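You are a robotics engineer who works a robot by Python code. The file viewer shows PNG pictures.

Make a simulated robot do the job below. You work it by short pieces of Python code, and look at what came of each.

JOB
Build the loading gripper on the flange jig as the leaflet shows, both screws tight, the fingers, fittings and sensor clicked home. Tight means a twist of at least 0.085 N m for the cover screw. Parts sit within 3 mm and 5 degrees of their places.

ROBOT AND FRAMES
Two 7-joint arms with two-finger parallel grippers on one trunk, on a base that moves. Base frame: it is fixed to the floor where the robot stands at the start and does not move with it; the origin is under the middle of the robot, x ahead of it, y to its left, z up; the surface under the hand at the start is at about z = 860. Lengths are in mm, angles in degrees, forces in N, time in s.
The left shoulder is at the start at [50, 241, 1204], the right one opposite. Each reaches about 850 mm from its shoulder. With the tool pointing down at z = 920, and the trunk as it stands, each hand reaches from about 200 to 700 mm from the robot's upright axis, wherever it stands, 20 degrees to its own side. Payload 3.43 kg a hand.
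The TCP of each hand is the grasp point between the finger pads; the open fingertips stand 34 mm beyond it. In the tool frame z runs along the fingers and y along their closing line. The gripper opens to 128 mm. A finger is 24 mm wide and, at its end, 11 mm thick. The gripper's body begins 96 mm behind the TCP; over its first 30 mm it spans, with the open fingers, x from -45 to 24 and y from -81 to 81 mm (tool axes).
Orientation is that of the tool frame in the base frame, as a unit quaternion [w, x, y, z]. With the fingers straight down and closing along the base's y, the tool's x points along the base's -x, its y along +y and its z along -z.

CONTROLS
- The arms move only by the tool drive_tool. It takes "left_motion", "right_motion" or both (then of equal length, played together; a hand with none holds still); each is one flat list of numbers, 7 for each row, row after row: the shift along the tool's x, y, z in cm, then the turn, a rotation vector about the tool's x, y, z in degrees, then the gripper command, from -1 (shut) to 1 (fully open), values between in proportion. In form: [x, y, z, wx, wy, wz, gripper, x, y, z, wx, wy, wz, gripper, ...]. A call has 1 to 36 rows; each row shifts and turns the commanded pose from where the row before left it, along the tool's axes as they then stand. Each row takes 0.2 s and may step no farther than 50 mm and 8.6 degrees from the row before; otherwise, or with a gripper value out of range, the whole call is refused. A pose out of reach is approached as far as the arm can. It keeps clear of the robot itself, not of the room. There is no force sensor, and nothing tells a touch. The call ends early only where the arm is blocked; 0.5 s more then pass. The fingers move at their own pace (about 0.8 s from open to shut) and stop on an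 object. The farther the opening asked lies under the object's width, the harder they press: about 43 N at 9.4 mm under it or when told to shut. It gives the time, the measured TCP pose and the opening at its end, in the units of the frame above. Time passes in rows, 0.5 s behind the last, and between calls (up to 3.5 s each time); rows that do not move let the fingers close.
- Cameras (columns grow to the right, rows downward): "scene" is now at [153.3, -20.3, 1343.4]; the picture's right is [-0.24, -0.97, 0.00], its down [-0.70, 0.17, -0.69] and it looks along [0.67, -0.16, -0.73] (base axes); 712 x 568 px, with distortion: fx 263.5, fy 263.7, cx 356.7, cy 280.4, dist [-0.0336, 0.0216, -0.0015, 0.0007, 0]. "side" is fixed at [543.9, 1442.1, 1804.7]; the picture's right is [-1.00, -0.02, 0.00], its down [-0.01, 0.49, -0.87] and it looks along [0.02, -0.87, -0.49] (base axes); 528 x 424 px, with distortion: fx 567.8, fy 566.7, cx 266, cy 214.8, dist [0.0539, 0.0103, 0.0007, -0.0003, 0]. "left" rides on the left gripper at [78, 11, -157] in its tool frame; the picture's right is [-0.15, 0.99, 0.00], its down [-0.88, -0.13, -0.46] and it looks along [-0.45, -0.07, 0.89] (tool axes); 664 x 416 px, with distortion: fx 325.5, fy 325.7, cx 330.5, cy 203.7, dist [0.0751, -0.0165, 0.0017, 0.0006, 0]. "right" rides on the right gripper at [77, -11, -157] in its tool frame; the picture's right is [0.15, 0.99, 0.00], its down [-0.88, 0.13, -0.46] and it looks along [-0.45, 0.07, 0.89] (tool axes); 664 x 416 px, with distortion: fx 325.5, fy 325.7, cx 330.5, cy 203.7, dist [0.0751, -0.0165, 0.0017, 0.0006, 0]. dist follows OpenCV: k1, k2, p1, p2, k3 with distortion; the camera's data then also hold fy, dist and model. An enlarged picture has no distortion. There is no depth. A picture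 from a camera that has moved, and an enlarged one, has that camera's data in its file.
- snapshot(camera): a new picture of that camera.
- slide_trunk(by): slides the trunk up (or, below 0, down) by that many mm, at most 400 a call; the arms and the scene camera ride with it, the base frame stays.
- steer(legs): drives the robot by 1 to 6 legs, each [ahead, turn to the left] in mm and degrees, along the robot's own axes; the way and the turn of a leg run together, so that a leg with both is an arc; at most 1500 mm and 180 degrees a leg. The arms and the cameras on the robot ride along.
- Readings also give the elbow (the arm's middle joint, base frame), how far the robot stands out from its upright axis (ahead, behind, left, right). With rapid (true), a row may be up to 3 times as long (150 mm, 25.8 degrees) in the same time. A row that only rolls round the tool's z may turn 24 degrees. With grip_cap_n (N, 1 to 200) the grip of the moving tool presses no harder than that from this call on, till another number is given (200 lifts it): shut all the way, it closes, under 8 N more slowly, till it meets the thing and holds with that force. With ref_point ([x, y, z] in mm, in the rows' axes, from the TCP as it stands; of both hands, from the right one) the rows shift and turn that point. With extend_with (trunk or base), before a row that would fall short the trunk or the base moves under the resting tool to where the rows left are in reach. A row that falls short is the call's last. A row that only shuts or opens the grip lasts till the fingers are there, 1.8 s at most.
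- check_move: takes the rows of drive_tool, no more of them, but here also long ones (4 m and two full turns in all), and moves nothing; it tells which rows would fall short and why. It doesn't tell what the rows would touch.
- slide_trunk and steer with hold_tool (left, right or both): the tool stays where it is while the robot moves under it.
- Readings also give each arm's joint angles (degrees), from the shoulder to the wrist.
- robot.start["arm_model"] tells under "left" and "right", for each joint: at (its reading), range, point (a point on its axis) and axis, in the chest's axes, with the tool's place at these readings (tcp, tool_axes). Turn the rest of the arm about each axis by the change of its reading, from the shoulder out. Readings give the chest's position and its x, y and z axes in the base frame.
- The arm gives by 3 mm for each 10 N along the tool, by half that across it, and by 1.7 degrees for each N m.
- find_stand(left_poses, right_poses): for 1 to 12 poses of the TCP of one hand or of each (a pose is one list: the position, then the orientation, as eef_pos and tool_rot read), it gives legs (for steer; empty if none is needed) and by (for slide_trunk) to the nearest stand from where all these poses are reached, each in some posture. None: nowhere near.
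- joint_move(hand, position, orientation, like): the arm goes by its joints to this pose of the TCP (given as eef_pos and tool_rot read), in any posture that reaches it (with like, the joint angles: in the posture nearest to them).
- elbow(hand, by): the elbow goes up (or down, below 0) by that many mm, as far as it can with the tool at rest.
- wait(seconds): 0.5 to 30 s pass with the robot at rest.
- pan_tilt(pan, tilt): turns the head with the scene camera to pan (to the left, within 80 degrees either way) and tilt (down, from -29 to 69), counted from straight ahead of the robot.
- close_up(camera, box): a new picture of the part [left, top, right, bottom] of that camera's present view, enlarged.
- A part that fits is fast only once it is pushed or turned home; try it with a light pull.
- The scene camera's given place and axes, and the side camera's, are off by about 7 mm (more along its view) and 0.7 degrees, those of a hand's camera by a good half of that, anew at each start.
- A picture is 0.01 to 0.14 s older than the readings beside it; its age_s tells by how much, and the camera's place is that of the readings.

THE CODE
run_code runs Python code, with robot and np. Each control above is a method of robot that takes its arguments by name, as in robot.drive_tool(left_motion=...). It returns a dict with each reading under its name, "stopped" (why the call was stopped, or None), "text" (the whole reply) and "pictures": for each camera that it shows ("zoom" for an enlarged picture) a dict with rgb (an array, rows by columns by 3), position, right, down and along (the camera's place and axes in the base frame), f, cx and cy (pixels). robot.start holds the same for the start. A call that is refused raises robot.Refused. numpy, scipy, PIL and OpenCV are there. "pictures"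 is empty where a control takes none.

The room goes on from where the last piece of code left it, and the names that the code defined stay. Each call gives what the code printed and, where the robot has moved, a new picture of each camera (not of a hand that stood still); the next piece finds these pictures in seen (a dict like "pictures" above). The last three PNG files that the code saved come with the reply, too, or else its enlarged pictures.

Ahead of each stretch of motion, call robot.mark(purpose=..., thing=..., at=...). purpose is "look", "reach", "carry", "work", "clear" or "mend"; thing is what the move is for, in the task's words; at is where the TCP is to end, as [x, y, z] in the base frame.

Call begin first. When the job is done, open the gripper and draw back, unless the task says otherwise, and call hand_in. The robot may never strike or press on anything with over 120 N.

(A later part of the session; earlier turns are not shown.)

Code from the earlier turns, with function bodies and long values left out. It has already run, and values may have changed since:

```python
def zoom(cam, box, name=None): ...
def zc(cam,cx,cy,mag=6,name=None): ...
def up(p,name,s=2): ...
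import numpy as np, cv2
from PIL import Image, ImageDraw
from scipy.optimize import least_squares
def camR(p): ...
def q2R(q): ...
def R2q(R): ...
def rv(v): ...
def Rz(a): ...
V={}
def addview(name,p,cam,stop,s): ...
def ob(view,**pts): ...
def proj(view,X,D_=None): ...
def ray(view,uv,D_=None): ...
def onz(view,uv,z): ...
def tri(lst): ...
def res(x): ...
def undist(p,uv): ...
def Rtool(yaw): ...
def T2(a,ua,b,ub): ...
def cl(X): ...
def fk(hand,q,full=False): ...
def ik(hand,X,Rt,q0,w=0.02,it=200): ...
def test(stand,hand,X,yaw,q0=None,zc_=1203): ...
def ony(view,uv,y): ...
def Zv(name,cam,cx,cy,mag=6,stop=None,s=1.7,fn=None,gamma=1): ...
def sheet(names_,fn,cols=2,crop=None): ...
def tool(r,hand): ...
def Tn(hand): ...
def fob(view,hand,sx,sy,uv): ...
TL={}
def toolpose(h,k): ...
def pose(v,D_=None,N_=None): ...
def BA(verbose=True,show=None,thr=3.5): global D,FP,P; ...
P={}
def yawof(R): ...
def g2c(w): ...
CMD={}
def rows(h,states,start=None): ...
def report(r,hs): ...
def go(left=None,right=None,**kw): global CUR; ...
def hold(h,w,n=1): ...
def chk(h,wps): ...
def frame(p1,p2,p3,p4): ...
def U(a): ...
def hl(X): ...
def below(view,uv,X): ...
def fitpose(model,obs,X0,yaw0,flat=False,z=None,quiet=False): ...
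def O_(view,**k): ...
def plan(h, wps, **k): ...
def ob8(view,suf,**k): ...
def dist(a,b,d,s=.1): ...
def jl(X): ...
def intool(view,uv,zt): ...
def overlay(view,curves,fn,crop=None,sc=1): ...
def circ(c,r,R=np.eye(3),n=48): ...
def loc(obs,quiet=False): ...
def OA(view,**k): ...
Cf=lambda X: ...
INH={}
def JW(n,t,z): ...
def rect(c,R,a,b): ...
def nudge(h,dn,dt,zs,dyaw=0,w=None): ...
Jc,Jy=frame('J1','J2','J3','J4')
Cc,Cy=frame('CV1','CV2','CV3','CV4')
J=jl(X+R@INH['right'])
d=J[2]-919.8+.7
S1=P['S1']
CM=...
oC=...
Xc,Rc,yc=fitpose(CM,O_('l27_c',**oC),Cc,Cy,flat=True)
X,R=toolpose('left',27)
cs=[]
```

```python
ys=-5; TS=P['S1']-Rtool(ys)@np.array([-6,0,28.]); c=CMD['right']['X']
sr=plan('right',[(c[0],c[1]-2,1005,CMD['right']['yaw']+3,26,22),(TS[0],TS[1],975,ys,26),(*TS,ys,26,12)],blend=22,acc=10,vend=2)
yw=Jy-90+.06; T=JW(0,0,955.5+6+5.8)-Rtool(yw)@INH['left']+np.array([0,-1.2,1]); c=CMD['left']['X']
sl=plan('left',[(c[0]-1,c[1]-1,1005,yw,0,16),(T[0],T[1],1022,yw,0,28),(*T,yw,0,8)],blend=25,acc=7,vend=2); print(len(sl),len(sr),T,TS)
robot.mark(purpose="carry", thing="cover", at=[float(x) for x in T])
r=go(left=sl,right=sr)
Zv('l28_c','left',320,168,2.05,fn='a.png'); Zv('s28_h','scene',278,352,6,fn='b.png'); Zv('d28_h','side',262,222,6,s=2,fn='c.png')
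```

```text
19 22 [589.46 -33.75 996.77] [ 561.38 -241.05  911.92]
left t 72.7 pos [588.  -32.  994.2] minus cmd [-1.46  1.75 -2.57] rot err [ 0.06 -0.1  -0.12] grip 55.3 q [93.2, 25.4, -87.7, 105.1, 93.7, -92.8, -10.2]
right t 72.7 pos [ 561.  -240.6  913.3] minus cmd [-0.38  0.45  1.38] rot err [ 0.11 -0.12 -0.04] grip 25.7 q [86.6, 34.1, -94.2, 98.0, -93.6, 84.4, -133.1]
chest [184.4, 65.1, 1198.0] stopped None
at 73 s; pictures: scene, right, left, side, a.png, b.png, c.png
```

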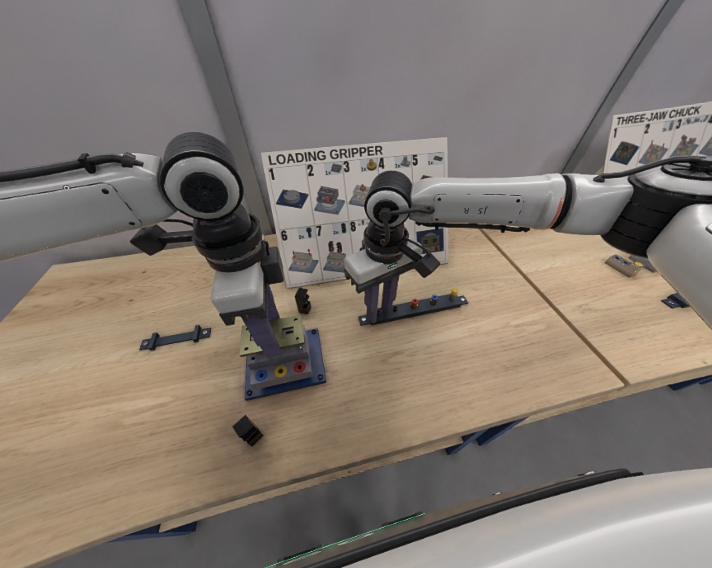

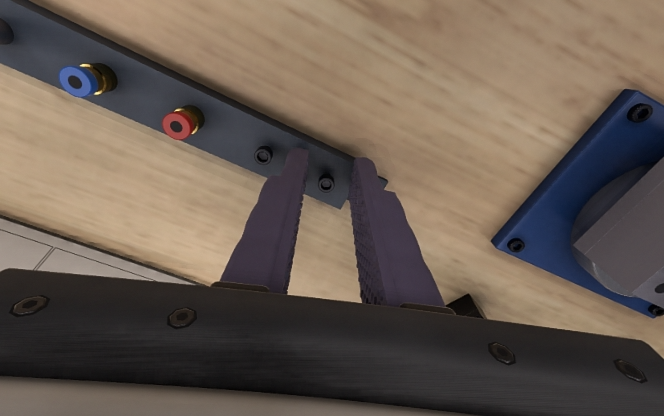

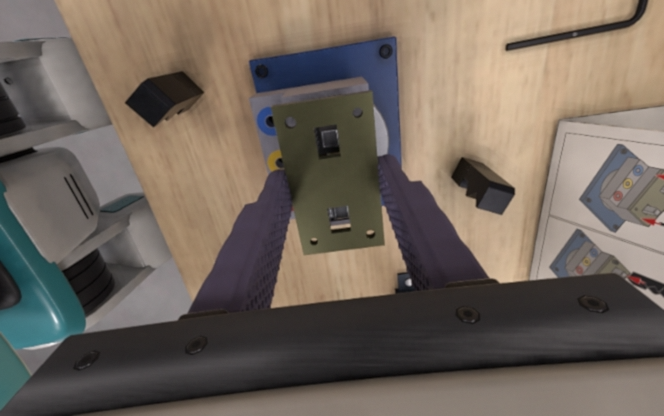

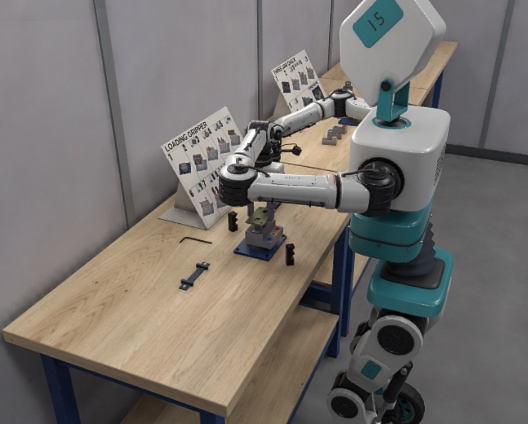

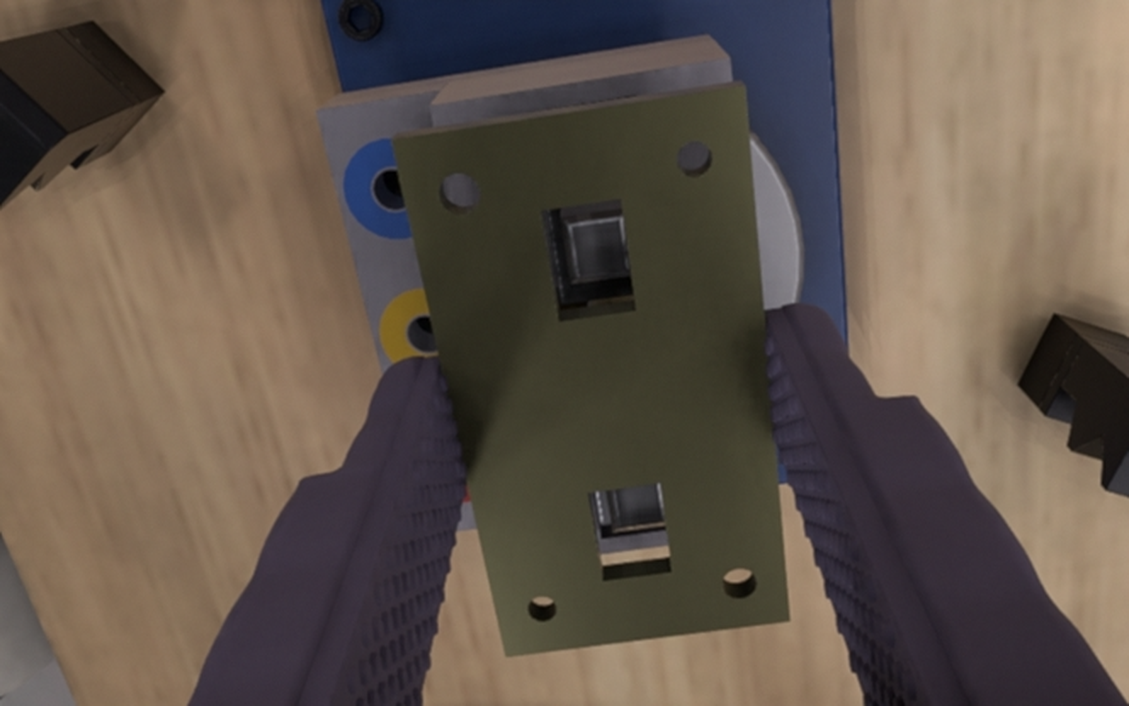

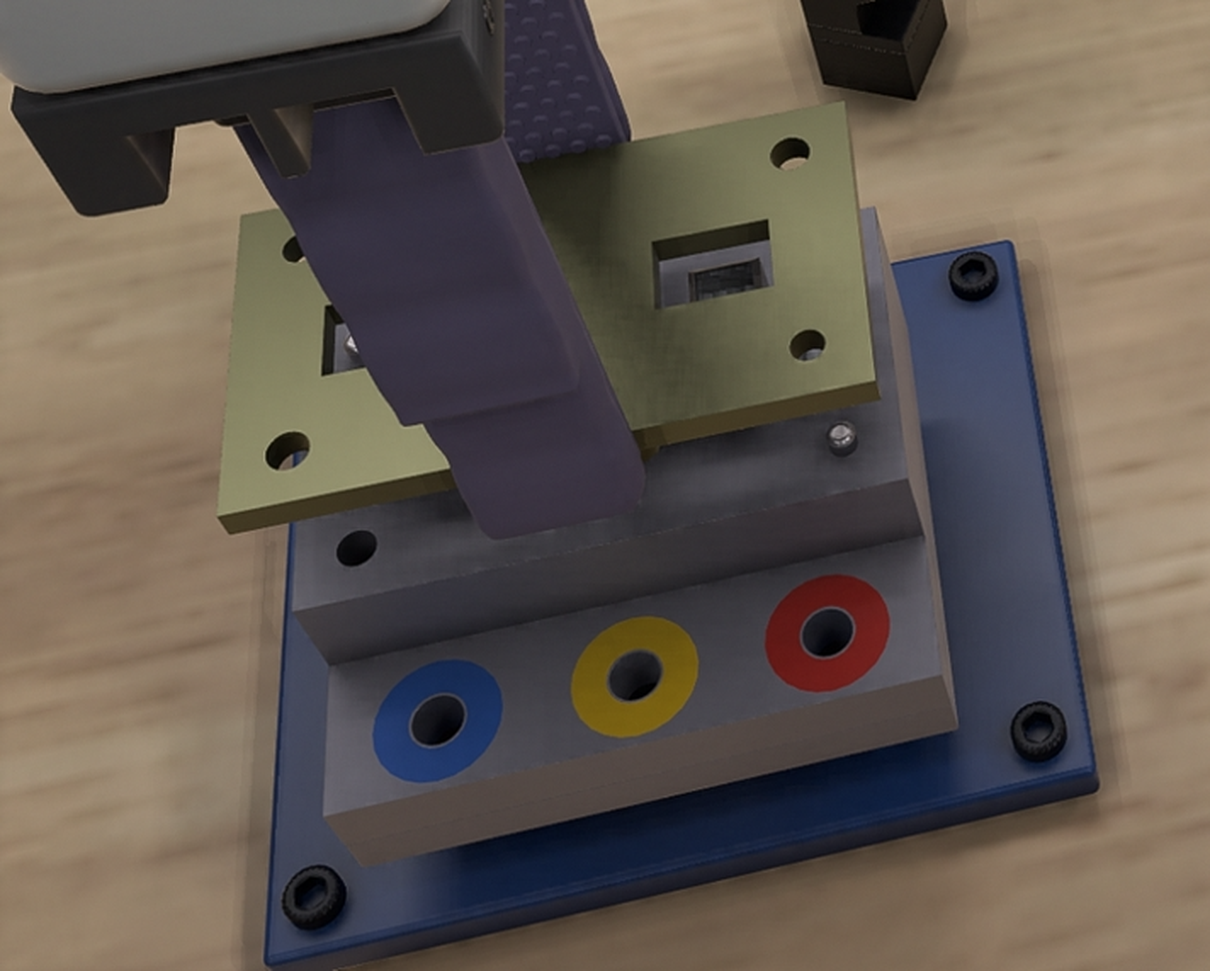

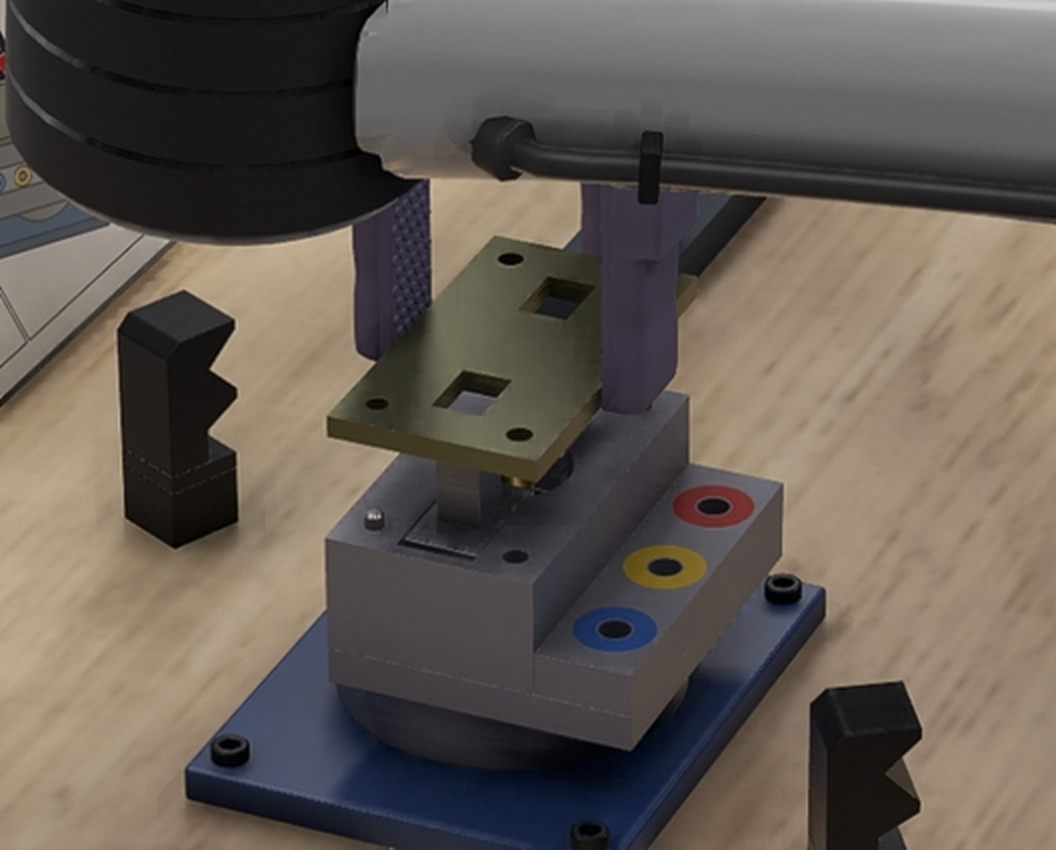

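```python
DN={}
_pose0=pose
def pose(v,D_=None,N_=None):
    C,R=_pose0(v)
    if v['cam']=='side': C=C+DN.get(v['stop'],0)
    return C,R
_loc0=loc
def loc(obs,quiet=False):
    v=V[obs[0][0]]
    if v['cam']!='side': return _loc0(obs,quiet)
    def f(x):
        DN[v['stop']]=np.array([x[0],x[1],0]); return np.concatenate([proj(w,P[n] if isinstance(n,str) else n)-np.array(uv) for w,n,uv in obs])
    s=least_squares(f,np.zeros(2)); f(s.x)
    if not quiet: print('loc side',s.x,np.round(s.fun,1))
loc(OA('l28_c',H2=(431,103),H4=(731,58),LG2=(318,109))+[('l28_c',JW(28,50,890),(710,35)),('l28_c',JW(-54,50,890),(339,93)),('l28_c','J3',(360,18))])
loc(OA('s28_h',H1=(908,479),H2=(293,612),H3=(876,207),HS2=(357,548),LG1=(941,675),LG2=(324,817),PR=(828,633),PY=(635,676),PBl=(438,720)))
loc(OA('d28_h',H1=(690,395),H2=(533,583),H4=(328,538),HS2=(515,556),LG1=(783,483),LG2=(632,675),PR=(713,506),PY=(665,567),PBl=(615,629)))
oS=O_('s28_h',CV1=(241,214),CV2=(844,101),CV3=(218,517),CV4=(876,381),CVn2=(790,153),CVn3=(288,450),CVn1=(808,345))
oD=O_('d28_h',CV1=(327,417),CV2=(495,237),CV3=(538,462),CVn2=(511,259),CVn3=(519,434),CVn4=(377,403))
oL=O_('l28_c',CV3=(393,139),CV1=(745,87),CV4=(506,657),CV2=(790,620),CVn3=(460,192),CVn4=(694,159),CVn1=(542,608),CVn2=(739,583))
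for o in (oL,oS+oD,oS+oD+oL):
    Xc,Rc,yc=fitpose(CM,o,JW(0,0,966),Jy); print('   ',jl(Xc),yc-Jy)
```

```text
loc left 28 [-0.39  0.24  0.99  0.05 -0.01  0.02] res [ 0.1  1.4  0.1 -0.1 -0.1  0.5  0.6 -0.9 -1.2 -1.2  0.4  0.1]
loc scene 28 [-0.21 -0.02  0.56 -0.    0.01  0.07] res [-0.5  0.  -0.5 -0.7 -0.8  0.7 -0.2 -0.5  1.   0.6  0.8 -1.3 -0.2  0.7  0.5  0.1 -0.2  0.6]
loc side [0.26 0.05] [ 0.4  0.2 -0.   0.1 -2.3 -1.3  0.4  0.1  1.   0.1 -0.7 -0.2  1.3  0.5  0.2 -0.2 -0.1  0.4]
fit [587.68 -31.64 965.95] tilt [-0.49  0.38] yaw -22.60 res [-0.2 -0.1 -0.3 -1.3 -0.6 -0.5 -0.2  0.6  0.9  1.5  0.2 -0.1  0.2  0.  -0.1 -0.2]
    [ -1.98  -0.14 965.95] -0.07118749798137358
fit [588.21 -31.47 966.11] tilt [ 0.16 -0.07] yaw -22.54 res [-0.4  0.8  0.8 -0.5 -0.9 -0.5  0.3 -0.3  0.2  0.7  0.3  0.6  0.1  0.  -0.3 -1.5 -0.4 -1.2 -1.3 -0.6 -0.2  0.8  0.5  0.9  0.5  1. ]
    [ -1.55   0.22 966.11] -0.014318310635342613
fit [587.9  -31.46 966.45] tilt [0.04 0.25] yaw -22.62 res [ 0.4  1.7  1.5 -0.5 -1.1 -0.1  0.4 -0.7  0.7  0.8  0.3  1.   0.2 -0.1  0.8 -1.6  1.1 -2.6 -0.3 -1.4  1.2 -0.7  1.5 -0.   1.6  0.6 -0.6 -0.8  1.3
 -2.3 -0.3 -1.4  0.3 -0.5  1.   1.   1.4 -0.7  0.6 -0.7  0.5 -1.1]
    [ -1.85   0.11 966.45] -0.09281129283936451
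at 73 s; pictures: none, as the robot has not moved
```

```python
r=go(left=nudge('left',1.75,-.1,[-.5,-1.6,-3.2,-5,-7,-9.5,-12.5,-16,-19.5,-22.3,-24,-24.8],dyaw=.06))
Zv('l29_c','left',325,168,2.05,fn='a.png'); Zv('s29_h','scene',278,352,6,fn='b.png'); Zv('d29_h','side',262,222,6,s=2,fn='c.png')
```

```text
left t 75.3 pos [591.1 -33.4 970.1] minus cmd [ 0.06  1.12 -1.87] rot err [ 0.1   0.06 -0.02] grip 55.3 q [90.8, 25.3, -89.3, 104.8, 91.0, -91.0, -10.5]
chest [184.3, 65.2, 1198.0] stopped None
at 75 s; pictures: scene, left, side, a.png, b.png, c.png
```

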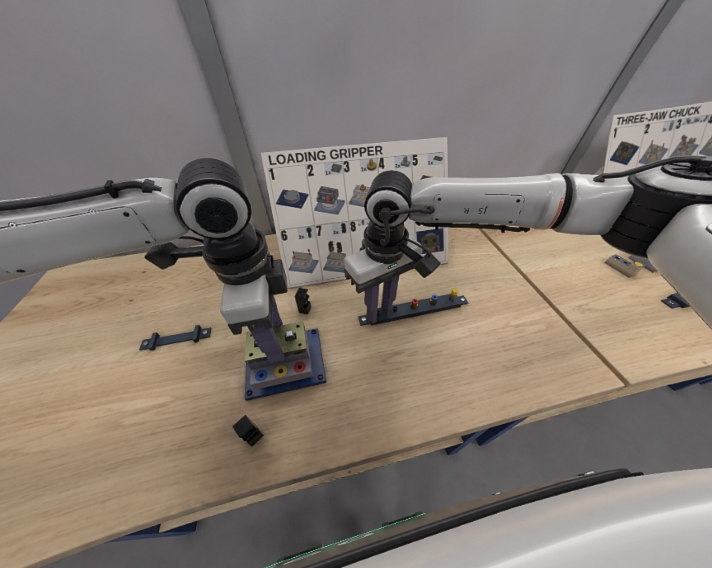

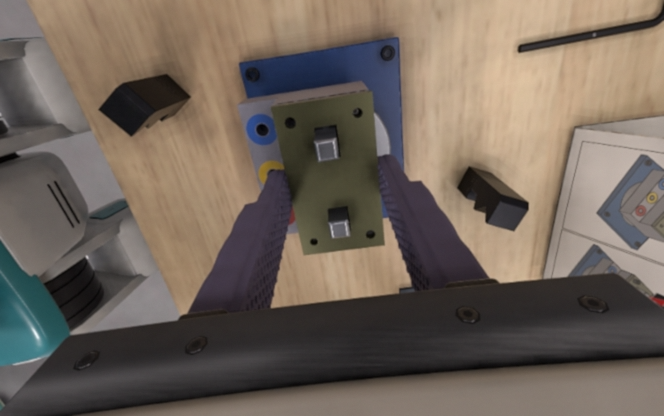

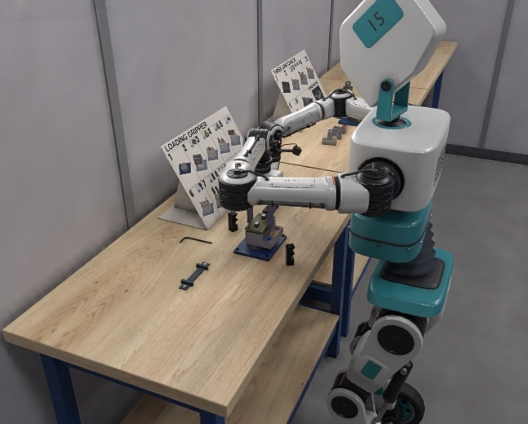

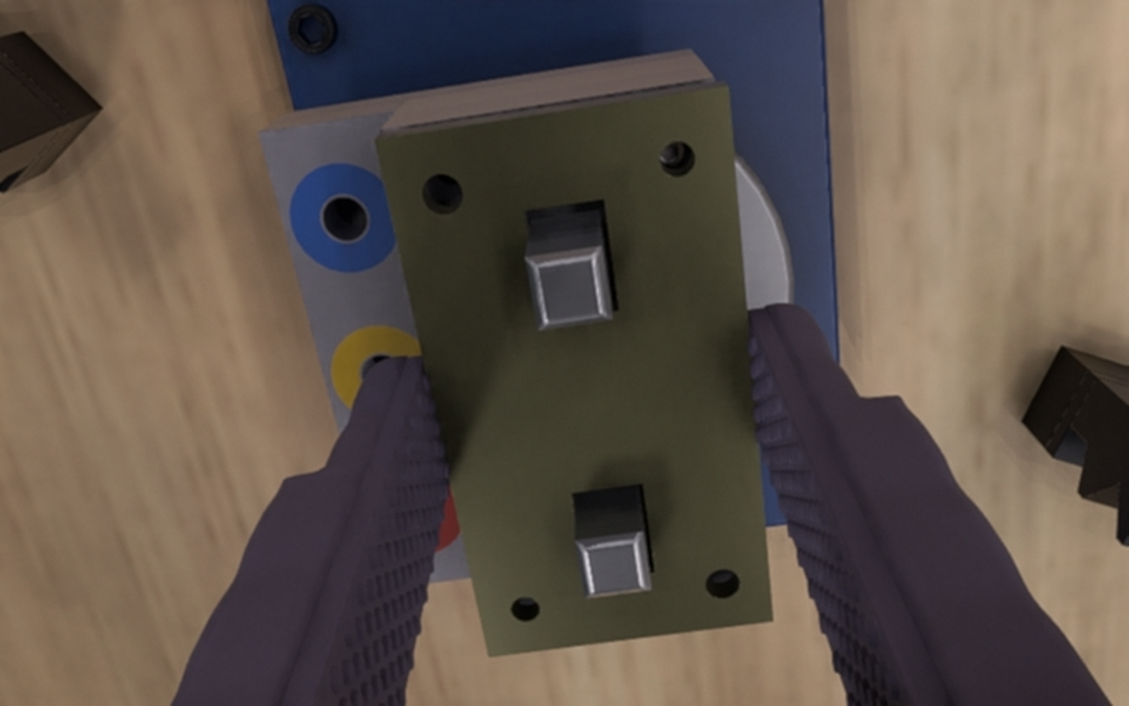

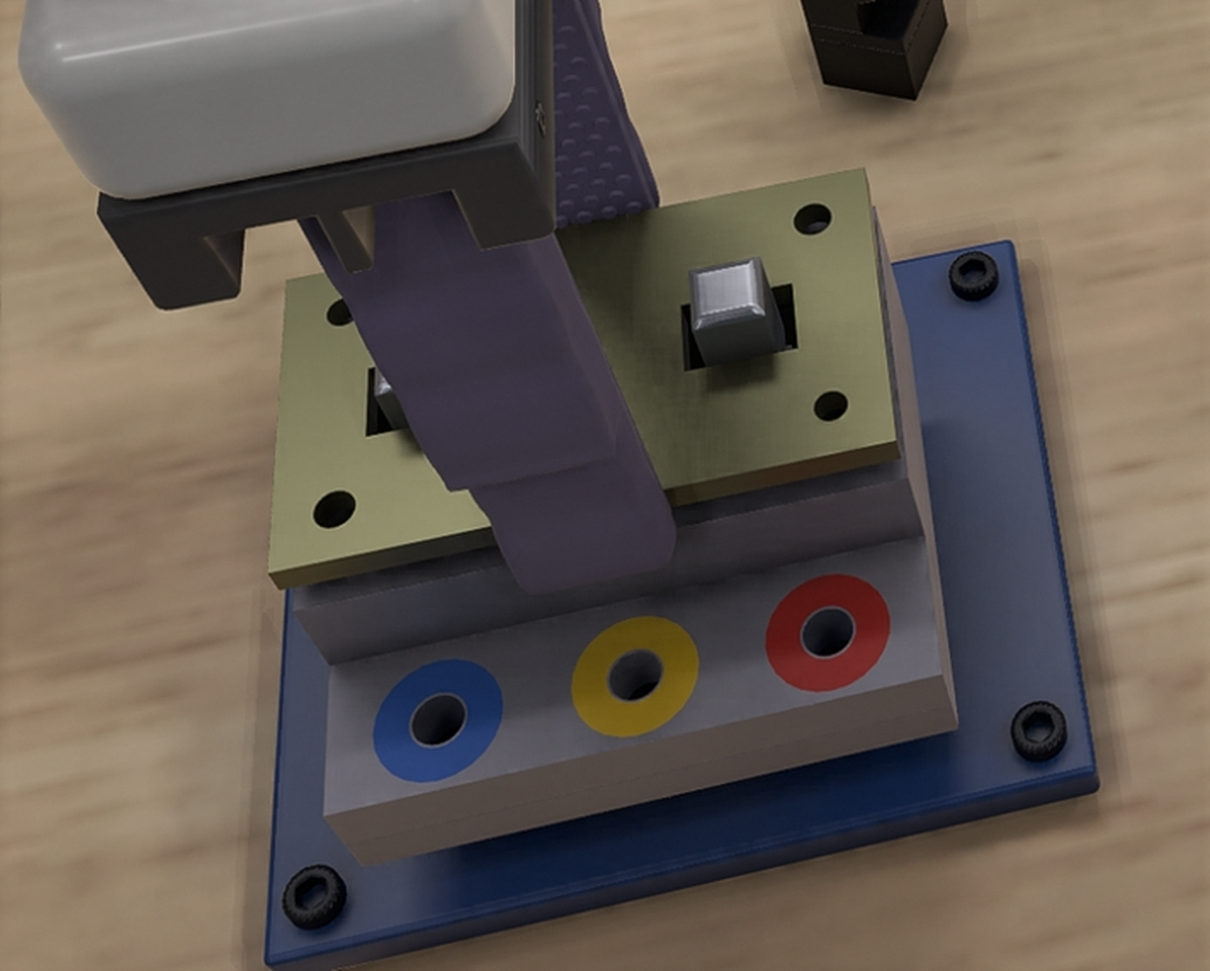

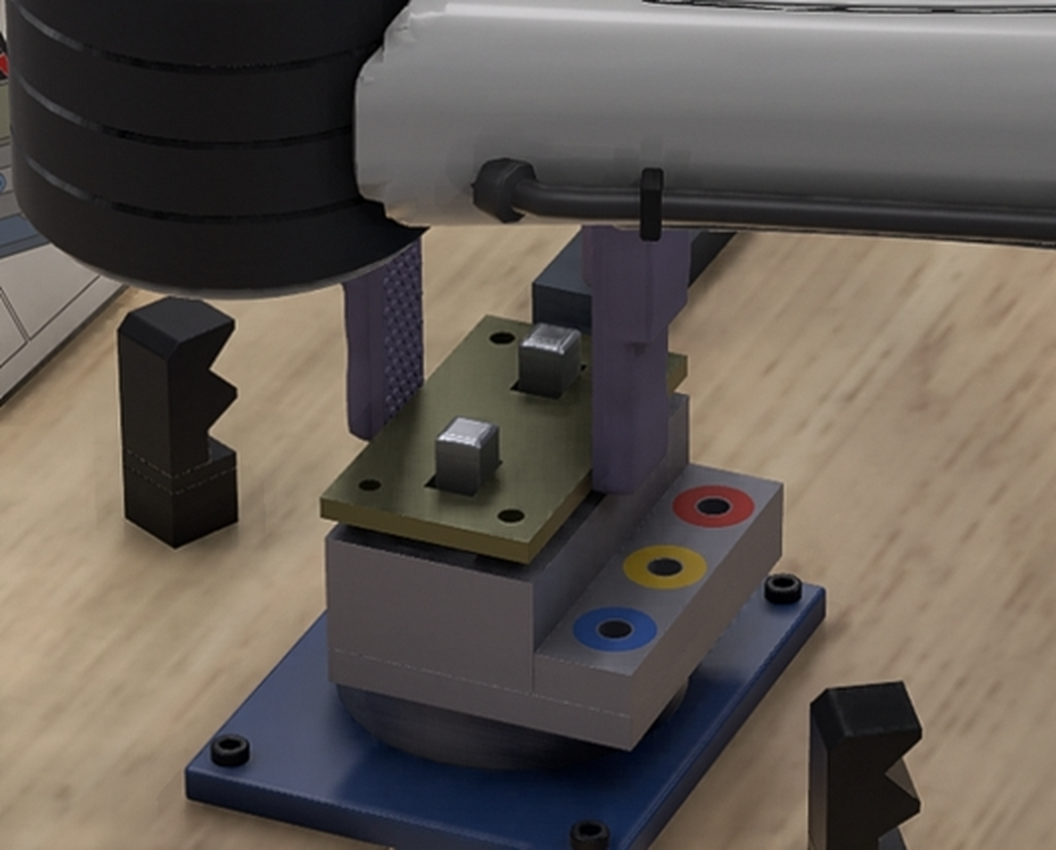

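```python
DN[29]=DN[28]
loc(OA('s29_h',H1=(908,479),H2=(294,612),H3=(876,207),LG1=(941,675),LG2=(325,817),PR=(828,633),PY=(636,676),PBl=(439,720)))
loc(OA('l29_c',LG2=(260,132),PBl=(345,218))+[('l29_c',JW(28,50,890),(692,49)),('l29_c',JW(-54,50,890),(286,113)),('l29_c','J3',(312,29))])
oS=O_('s29_h',CV1=(287,279),CV2=(864,168),CV3=(269,573),CV4=(896,441),CVn2=(812,218),CVn3=(335,509),CVn1=(831,405))
oD=O_('d29_h',CV1=(321,498),CV2=(487,315),CV3=(528,544),CV4=(687,356),CVn2=(502,338),CVn3=(511,516),CVn4=(369,485))
oL=O_('l29_c',CV3=(376,139),CV1=(728,87),CV4=(489,657),CV2=(773,620),CVn3=(443,192),CVn4=(677,159),CVn1=(525,608),CVn2=(722,583))
for o in (oL,oS+oD,oS+oD+oL):
    Xc,Rc,yc=fitpose(CM,o,JW(0,0,942),Jy); print('   ',jl(Xc),yc-Jy)
Zv('r29_s','right',315,170,4,fn='a.png',gamma=.6); Zv('r29_f','right',130,100,3.5,fn='b.png')
```

```text
loc scene 29 [-0.13 -0.17  0.29 -0.    0.01  0.08] res [-0.2 -0.  -0.8 -0.7 -0.6  0.9  1.2  0.4  0.6 -1.5  0.2  0.6  0.  -0.  -0.5  0.4]
loc left 29 [-0.75  0.74  0.97  0.02  0.02 -0.01] res [-0.3  0.7  0.4 -0.3  0.9  0.4 -0.8 -1.8 -0.5  1. ]
fit [590.29 -32.52 941.83] tilt [-0.48  0.57] yaw -22.48 res [-0.2 -0.1 -0.3 -1.3 -0.6 -0.5 -0.2  0.6  0.9  1.5  0.2 -0.1  0.2  0.  -0.1 -0.2]
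    [  0.77   0.05 941.83] 0.047496867430119494
fit [590.62 -32.44 942.53] tilt [0.05 0.1 ] yaw -22.53 res [-0.3  0.9  0.6 -1.  -0.8  0.3  0.4 -0.7  0.5  1.2  0.4  0.3 -0.1  0.8 -1.7 -0.8 -0.8 -0.9 -0.4 -0.7 -0.1  0.   0.3  0.4 -0.4  0.3  0.7  0.3]
    [  1.04   0.25 942.53] -0.0057376710116621155
fit [590.49 -32.38 942.63] tilt [0.06 0.21] yaw -22.51 res [-0.5  1.6  0.5 -0.7 -1.1  0.8  0.3 -0.6  0.4  1.5  0.1  0.8 -0.2  1.  -1.1 -0.7 -0.4 -1.   0.2 -1.   0.3 -0.5  0.7  0.2  0.1  0.1  1.3  0.4 -0.8
 -0.2  1.7 -1.5 -0.4 -0.9  0.4  0.6  0.8  1.7  1.6  0.2  0.5 -0.1  0.6 -0. ]
    [  0.9    0.26 942.63] 0.016016973636027387
at 75 s; pictures: a.png, b.png
```

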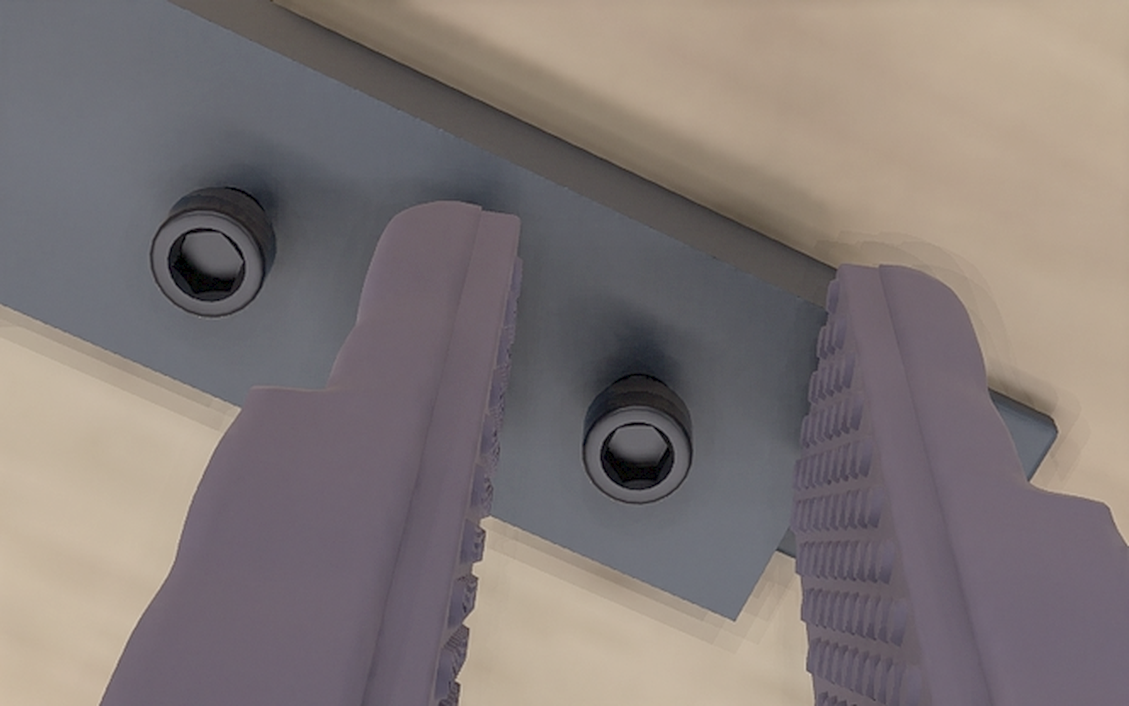

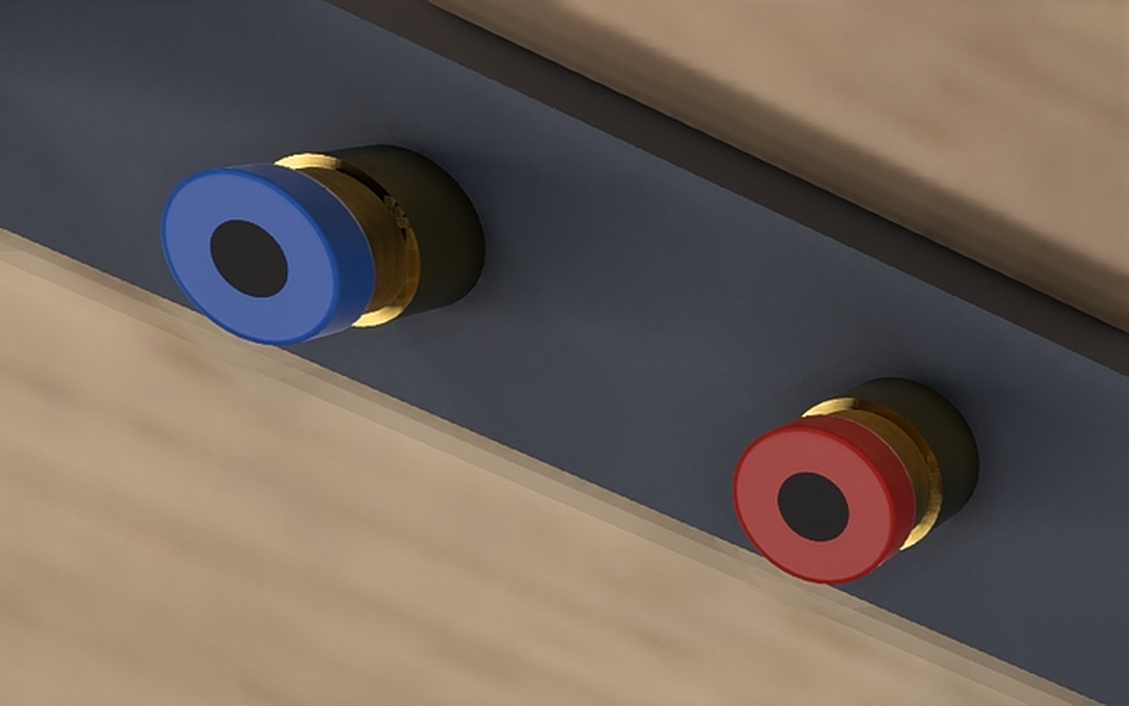

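```python
r=go(left=nudge('left',-.8,-.2,[-.3,-1.1,-2.1,-3.2,-4.4,-5.6,-6.6,-7.2]))
Zv('s30_h','scene',278,352,6,fn='b.png'); Zv('d30_h','side',262,222,6,s=2,fn='c.png')
```

```text
left t 77.2 pos [589.5 -33.1 965.5] minus cmd [-0.72  1.29  0.73] rot err [ 0.22 -0.13 -0.02] grip 55.3 q [90.3, 25.0, -89.6, 104.7, 90.3, -90.8, -10.3]
chest [184.2, 65.6, 1198.0] stopped None
at 77 s; pictures: scene, left, side, b.png, c.png
```

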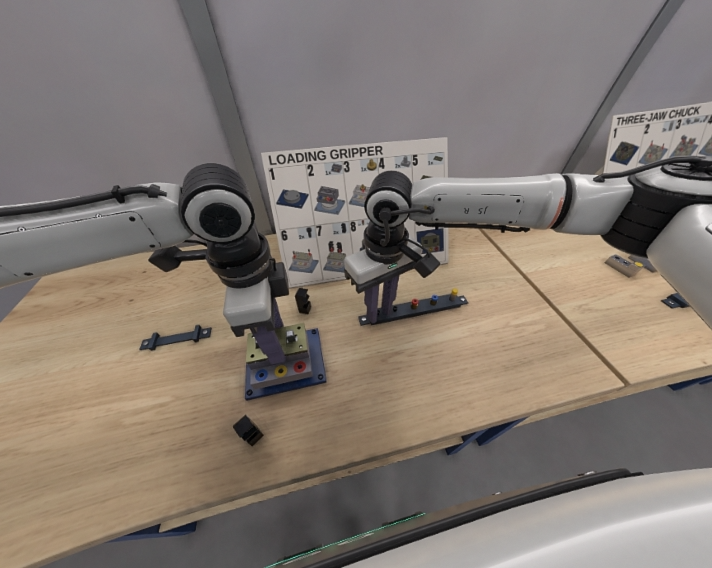

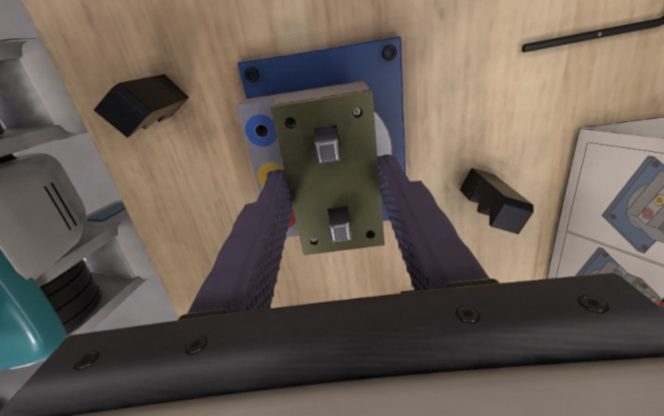

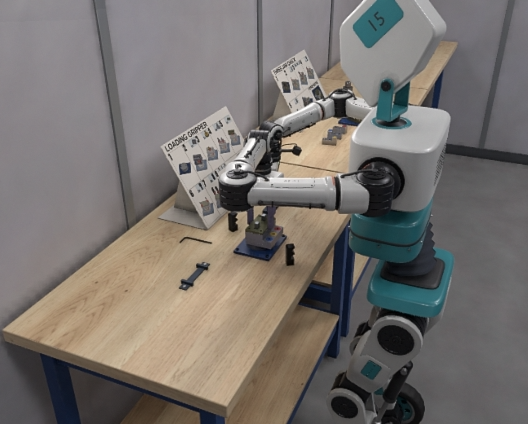

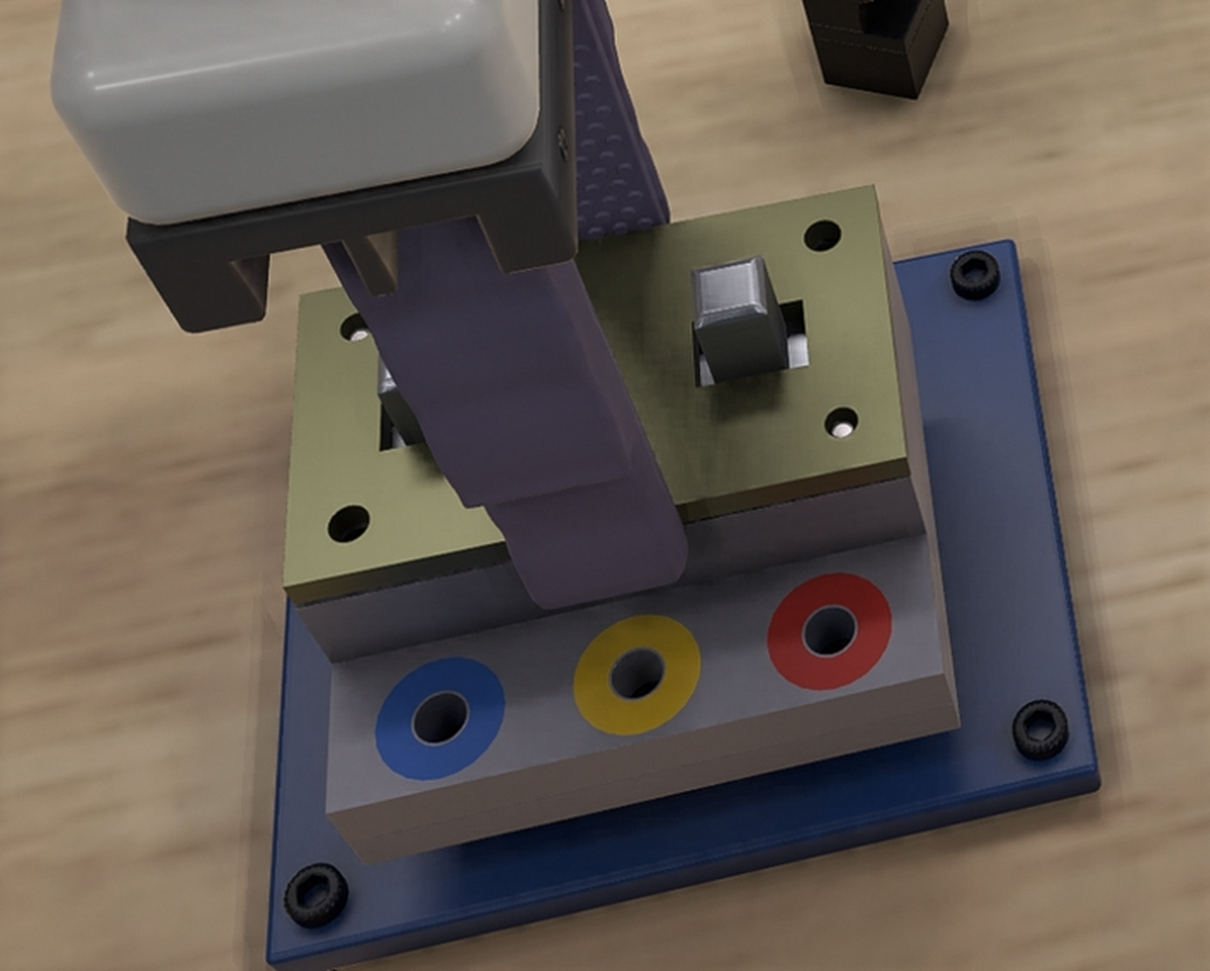

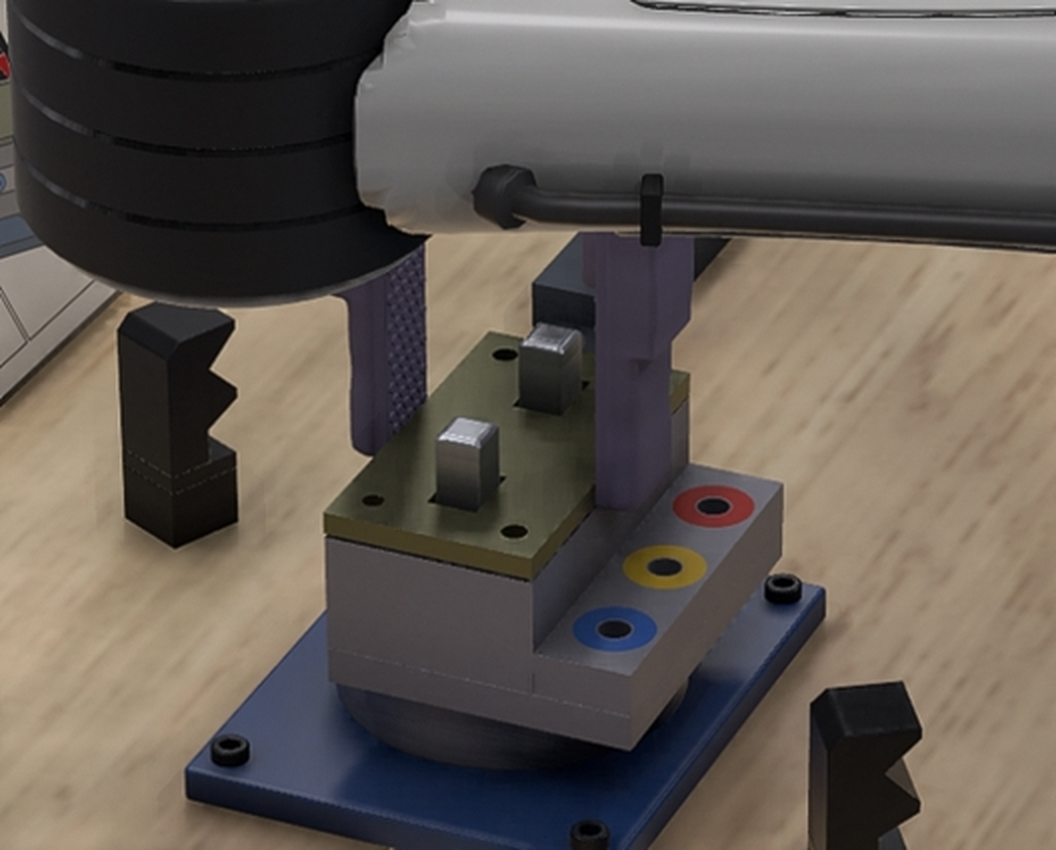

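```python
ob('r29_s',S1=(637,455),S2=(207,262)); ob('r29_f',FBl=(249,258),FR=(813,506))
BA(verbose=False); Jc,Jy=frame('J1','J2','J3','J4')
X,R=toolpose('right',29); sc=R.T@(P['S1']-X); print('screw in right tool',sc,P['S1'],TL[('right',29)])
robot.mark(purpose="reach", thing="first screw", at=[float(x) for x in CMD['right']['X']])
c=CMD['right']; T=c['X']+c['R']@np.array([0,sc[1],sc[2]-28.2]); print(T-c['X'])
r=go(left=hold('left',72),right=[[*T,c['yaw'],26]])
r=go(right=hold('right',0))
Zv('r32_s','right',315,170,4,fn='a.png',gamma=.6); Zv('d32_h','side',262,222,6,s=2,fn='c.png')
```

```text
screw in right tool [-6.72 -1.02 29.58] [ 567.52 -241.71  883.86] [ 0.02  0.35 -0.05 -0.01  0.12 -0.03]
[-0.09 -1.02 -1.38]
left t 78.0 pos [588.  -34.4 963. ] minus cmd [-2.22 -0.01 -1.77] rot err [-0.06  0.1  -0.02] grip 71.8 q [89.9, 25.1, -89.7, 104.9, 90.1, -90.2, -10.3]
right t 78.0 pos [ 561.5 -241.8  912.5] minus cmd [0.21 0.27 1.96] rot err [ 0.22 -0.12 -0.04] grip 25.7 q [86.5, 34.2, -94.2, 97.9, -93.7, 84.3, -133.4]
chest [184.3, 65.2, 1198.0] stopped None
right t 78.8 pos [ 561.6 -241.8  912.1] minus cmd [0.31 0.27 1.56] rot err [ 0.22 -0.12 -0.04] grip 8.3 q [86.4, 34.2, -94.2, 97.9, -93.7, 84.3, -133.4]
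chest [184.4, 65.1, 1198.0] stopped None
at 79 s; pictures: scene, right, left, side, a.png, c.png
```

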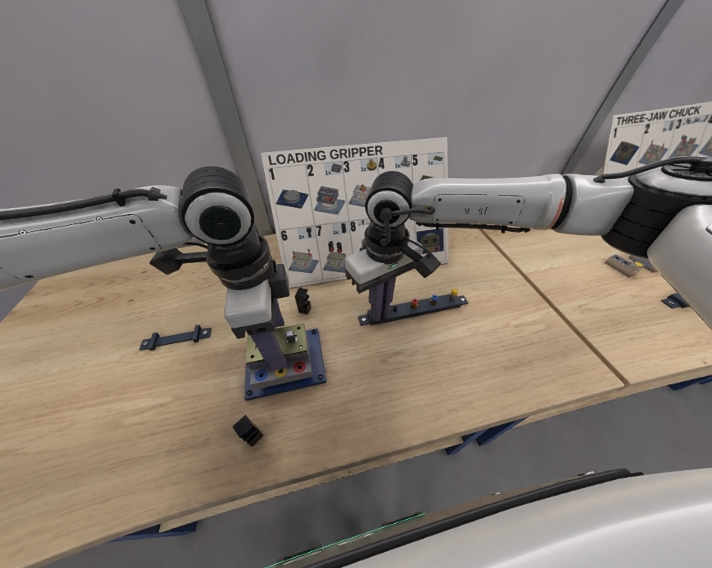

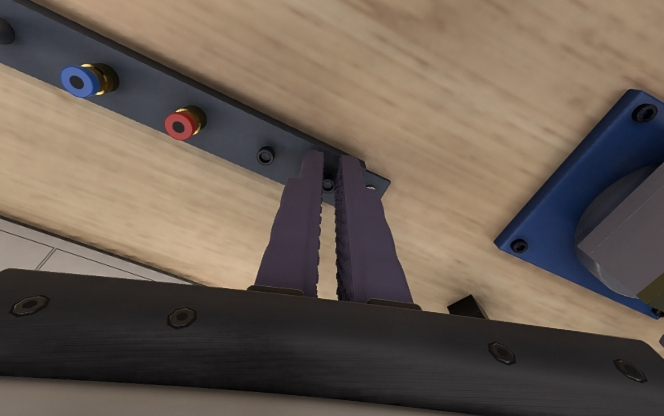

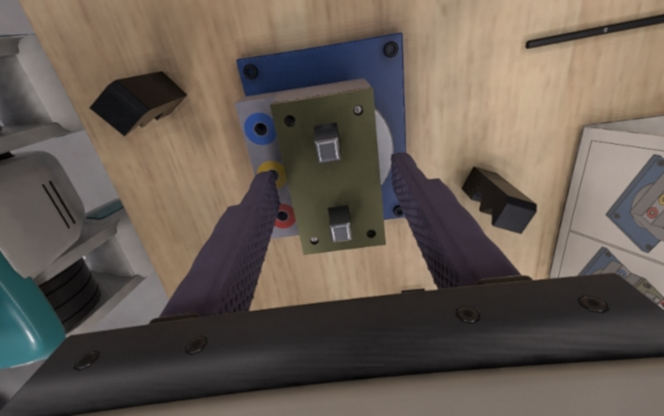

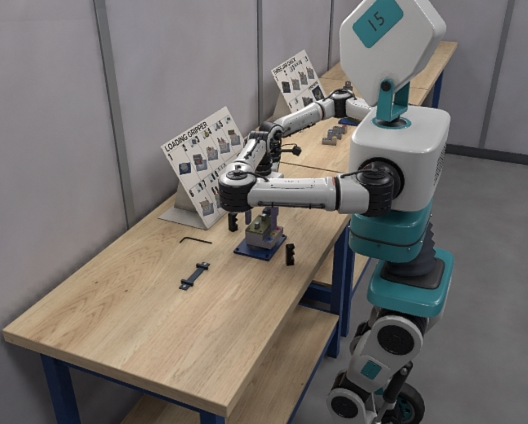

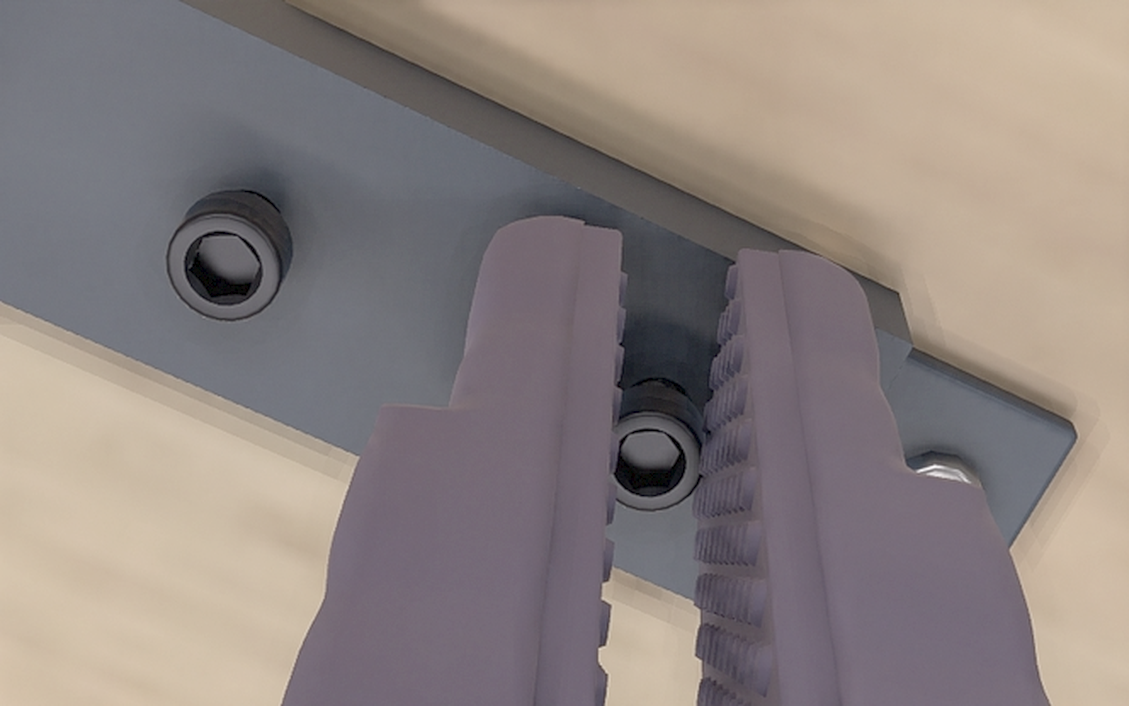

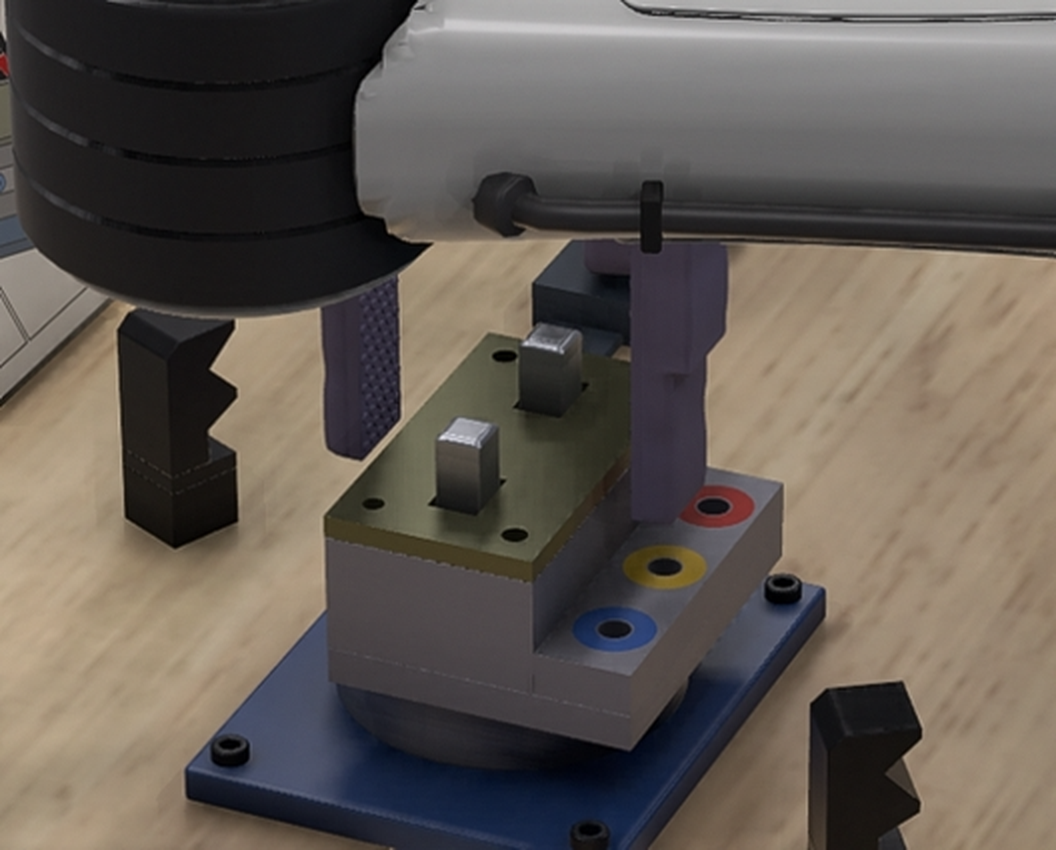

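```python
INH['right']=intool('r32_s',(652,461),28.5); print(INH['right'])
c=CMD['left']['X']
sl=plan('left',[(c[0]+1,c[1]+3,1015,CMD['left']['yaw'],72,25),(700,230,1070,-100,72)],blend=22,acc=12)
yw=-6; T=JW(-19,40,937+6+24)-Rtool(yw)@INH['right']; c=CMD['right']['X']
sr=plan('right',[(c[0],c[1],935,-5,0,9),(c[0]+3,c[1]+12,1025,-5,0,30),(T[0],T[1],1025,yw,0,36),(*T,yw,0,8)],blend=22,acc=9,vend=2); print(len(sl),len(sr),T)
robot.mark(purpose="carry", thing="first screw", at=[float(x) for x in T])
r=go(left=sl,right=sr)
Zv('r33_h','right',275,155,2.3,fn='a.png'); Zv('s33_h','scene',278,352,6,fn='b.png'); Zv('d33_h','side',262,222,6,s=2,fn='c.png')
```

```text
[-6.68  0.28 28.5 ]
12 17 [580.68  12.35 995.5 ]
left t 82.6 pos [ 699.9  230.4 1069.8] minus cmd [-0.1  0.4 -0.2] rot err [-0.24  0.1  -0.39] grip 71.8 q [97.6, 68.1, -79.4, 107.1, 98.3, -105.9, -37.4]
right t 82.6 pos [579.9  12.4 997.1] minus cmd [-0.78  0.05  1.6 ] rot err [ 0.22 -0.13  0.27] grip 8.3 q [94.7, -4.3, -89.1, 83.9, -85.5, 90.8, -108.6]
chest [184.4, 65.7, 1199.9] stopped None
at 83 s; pictures: scene, right, left, side, a.png, b.png, c.png
```

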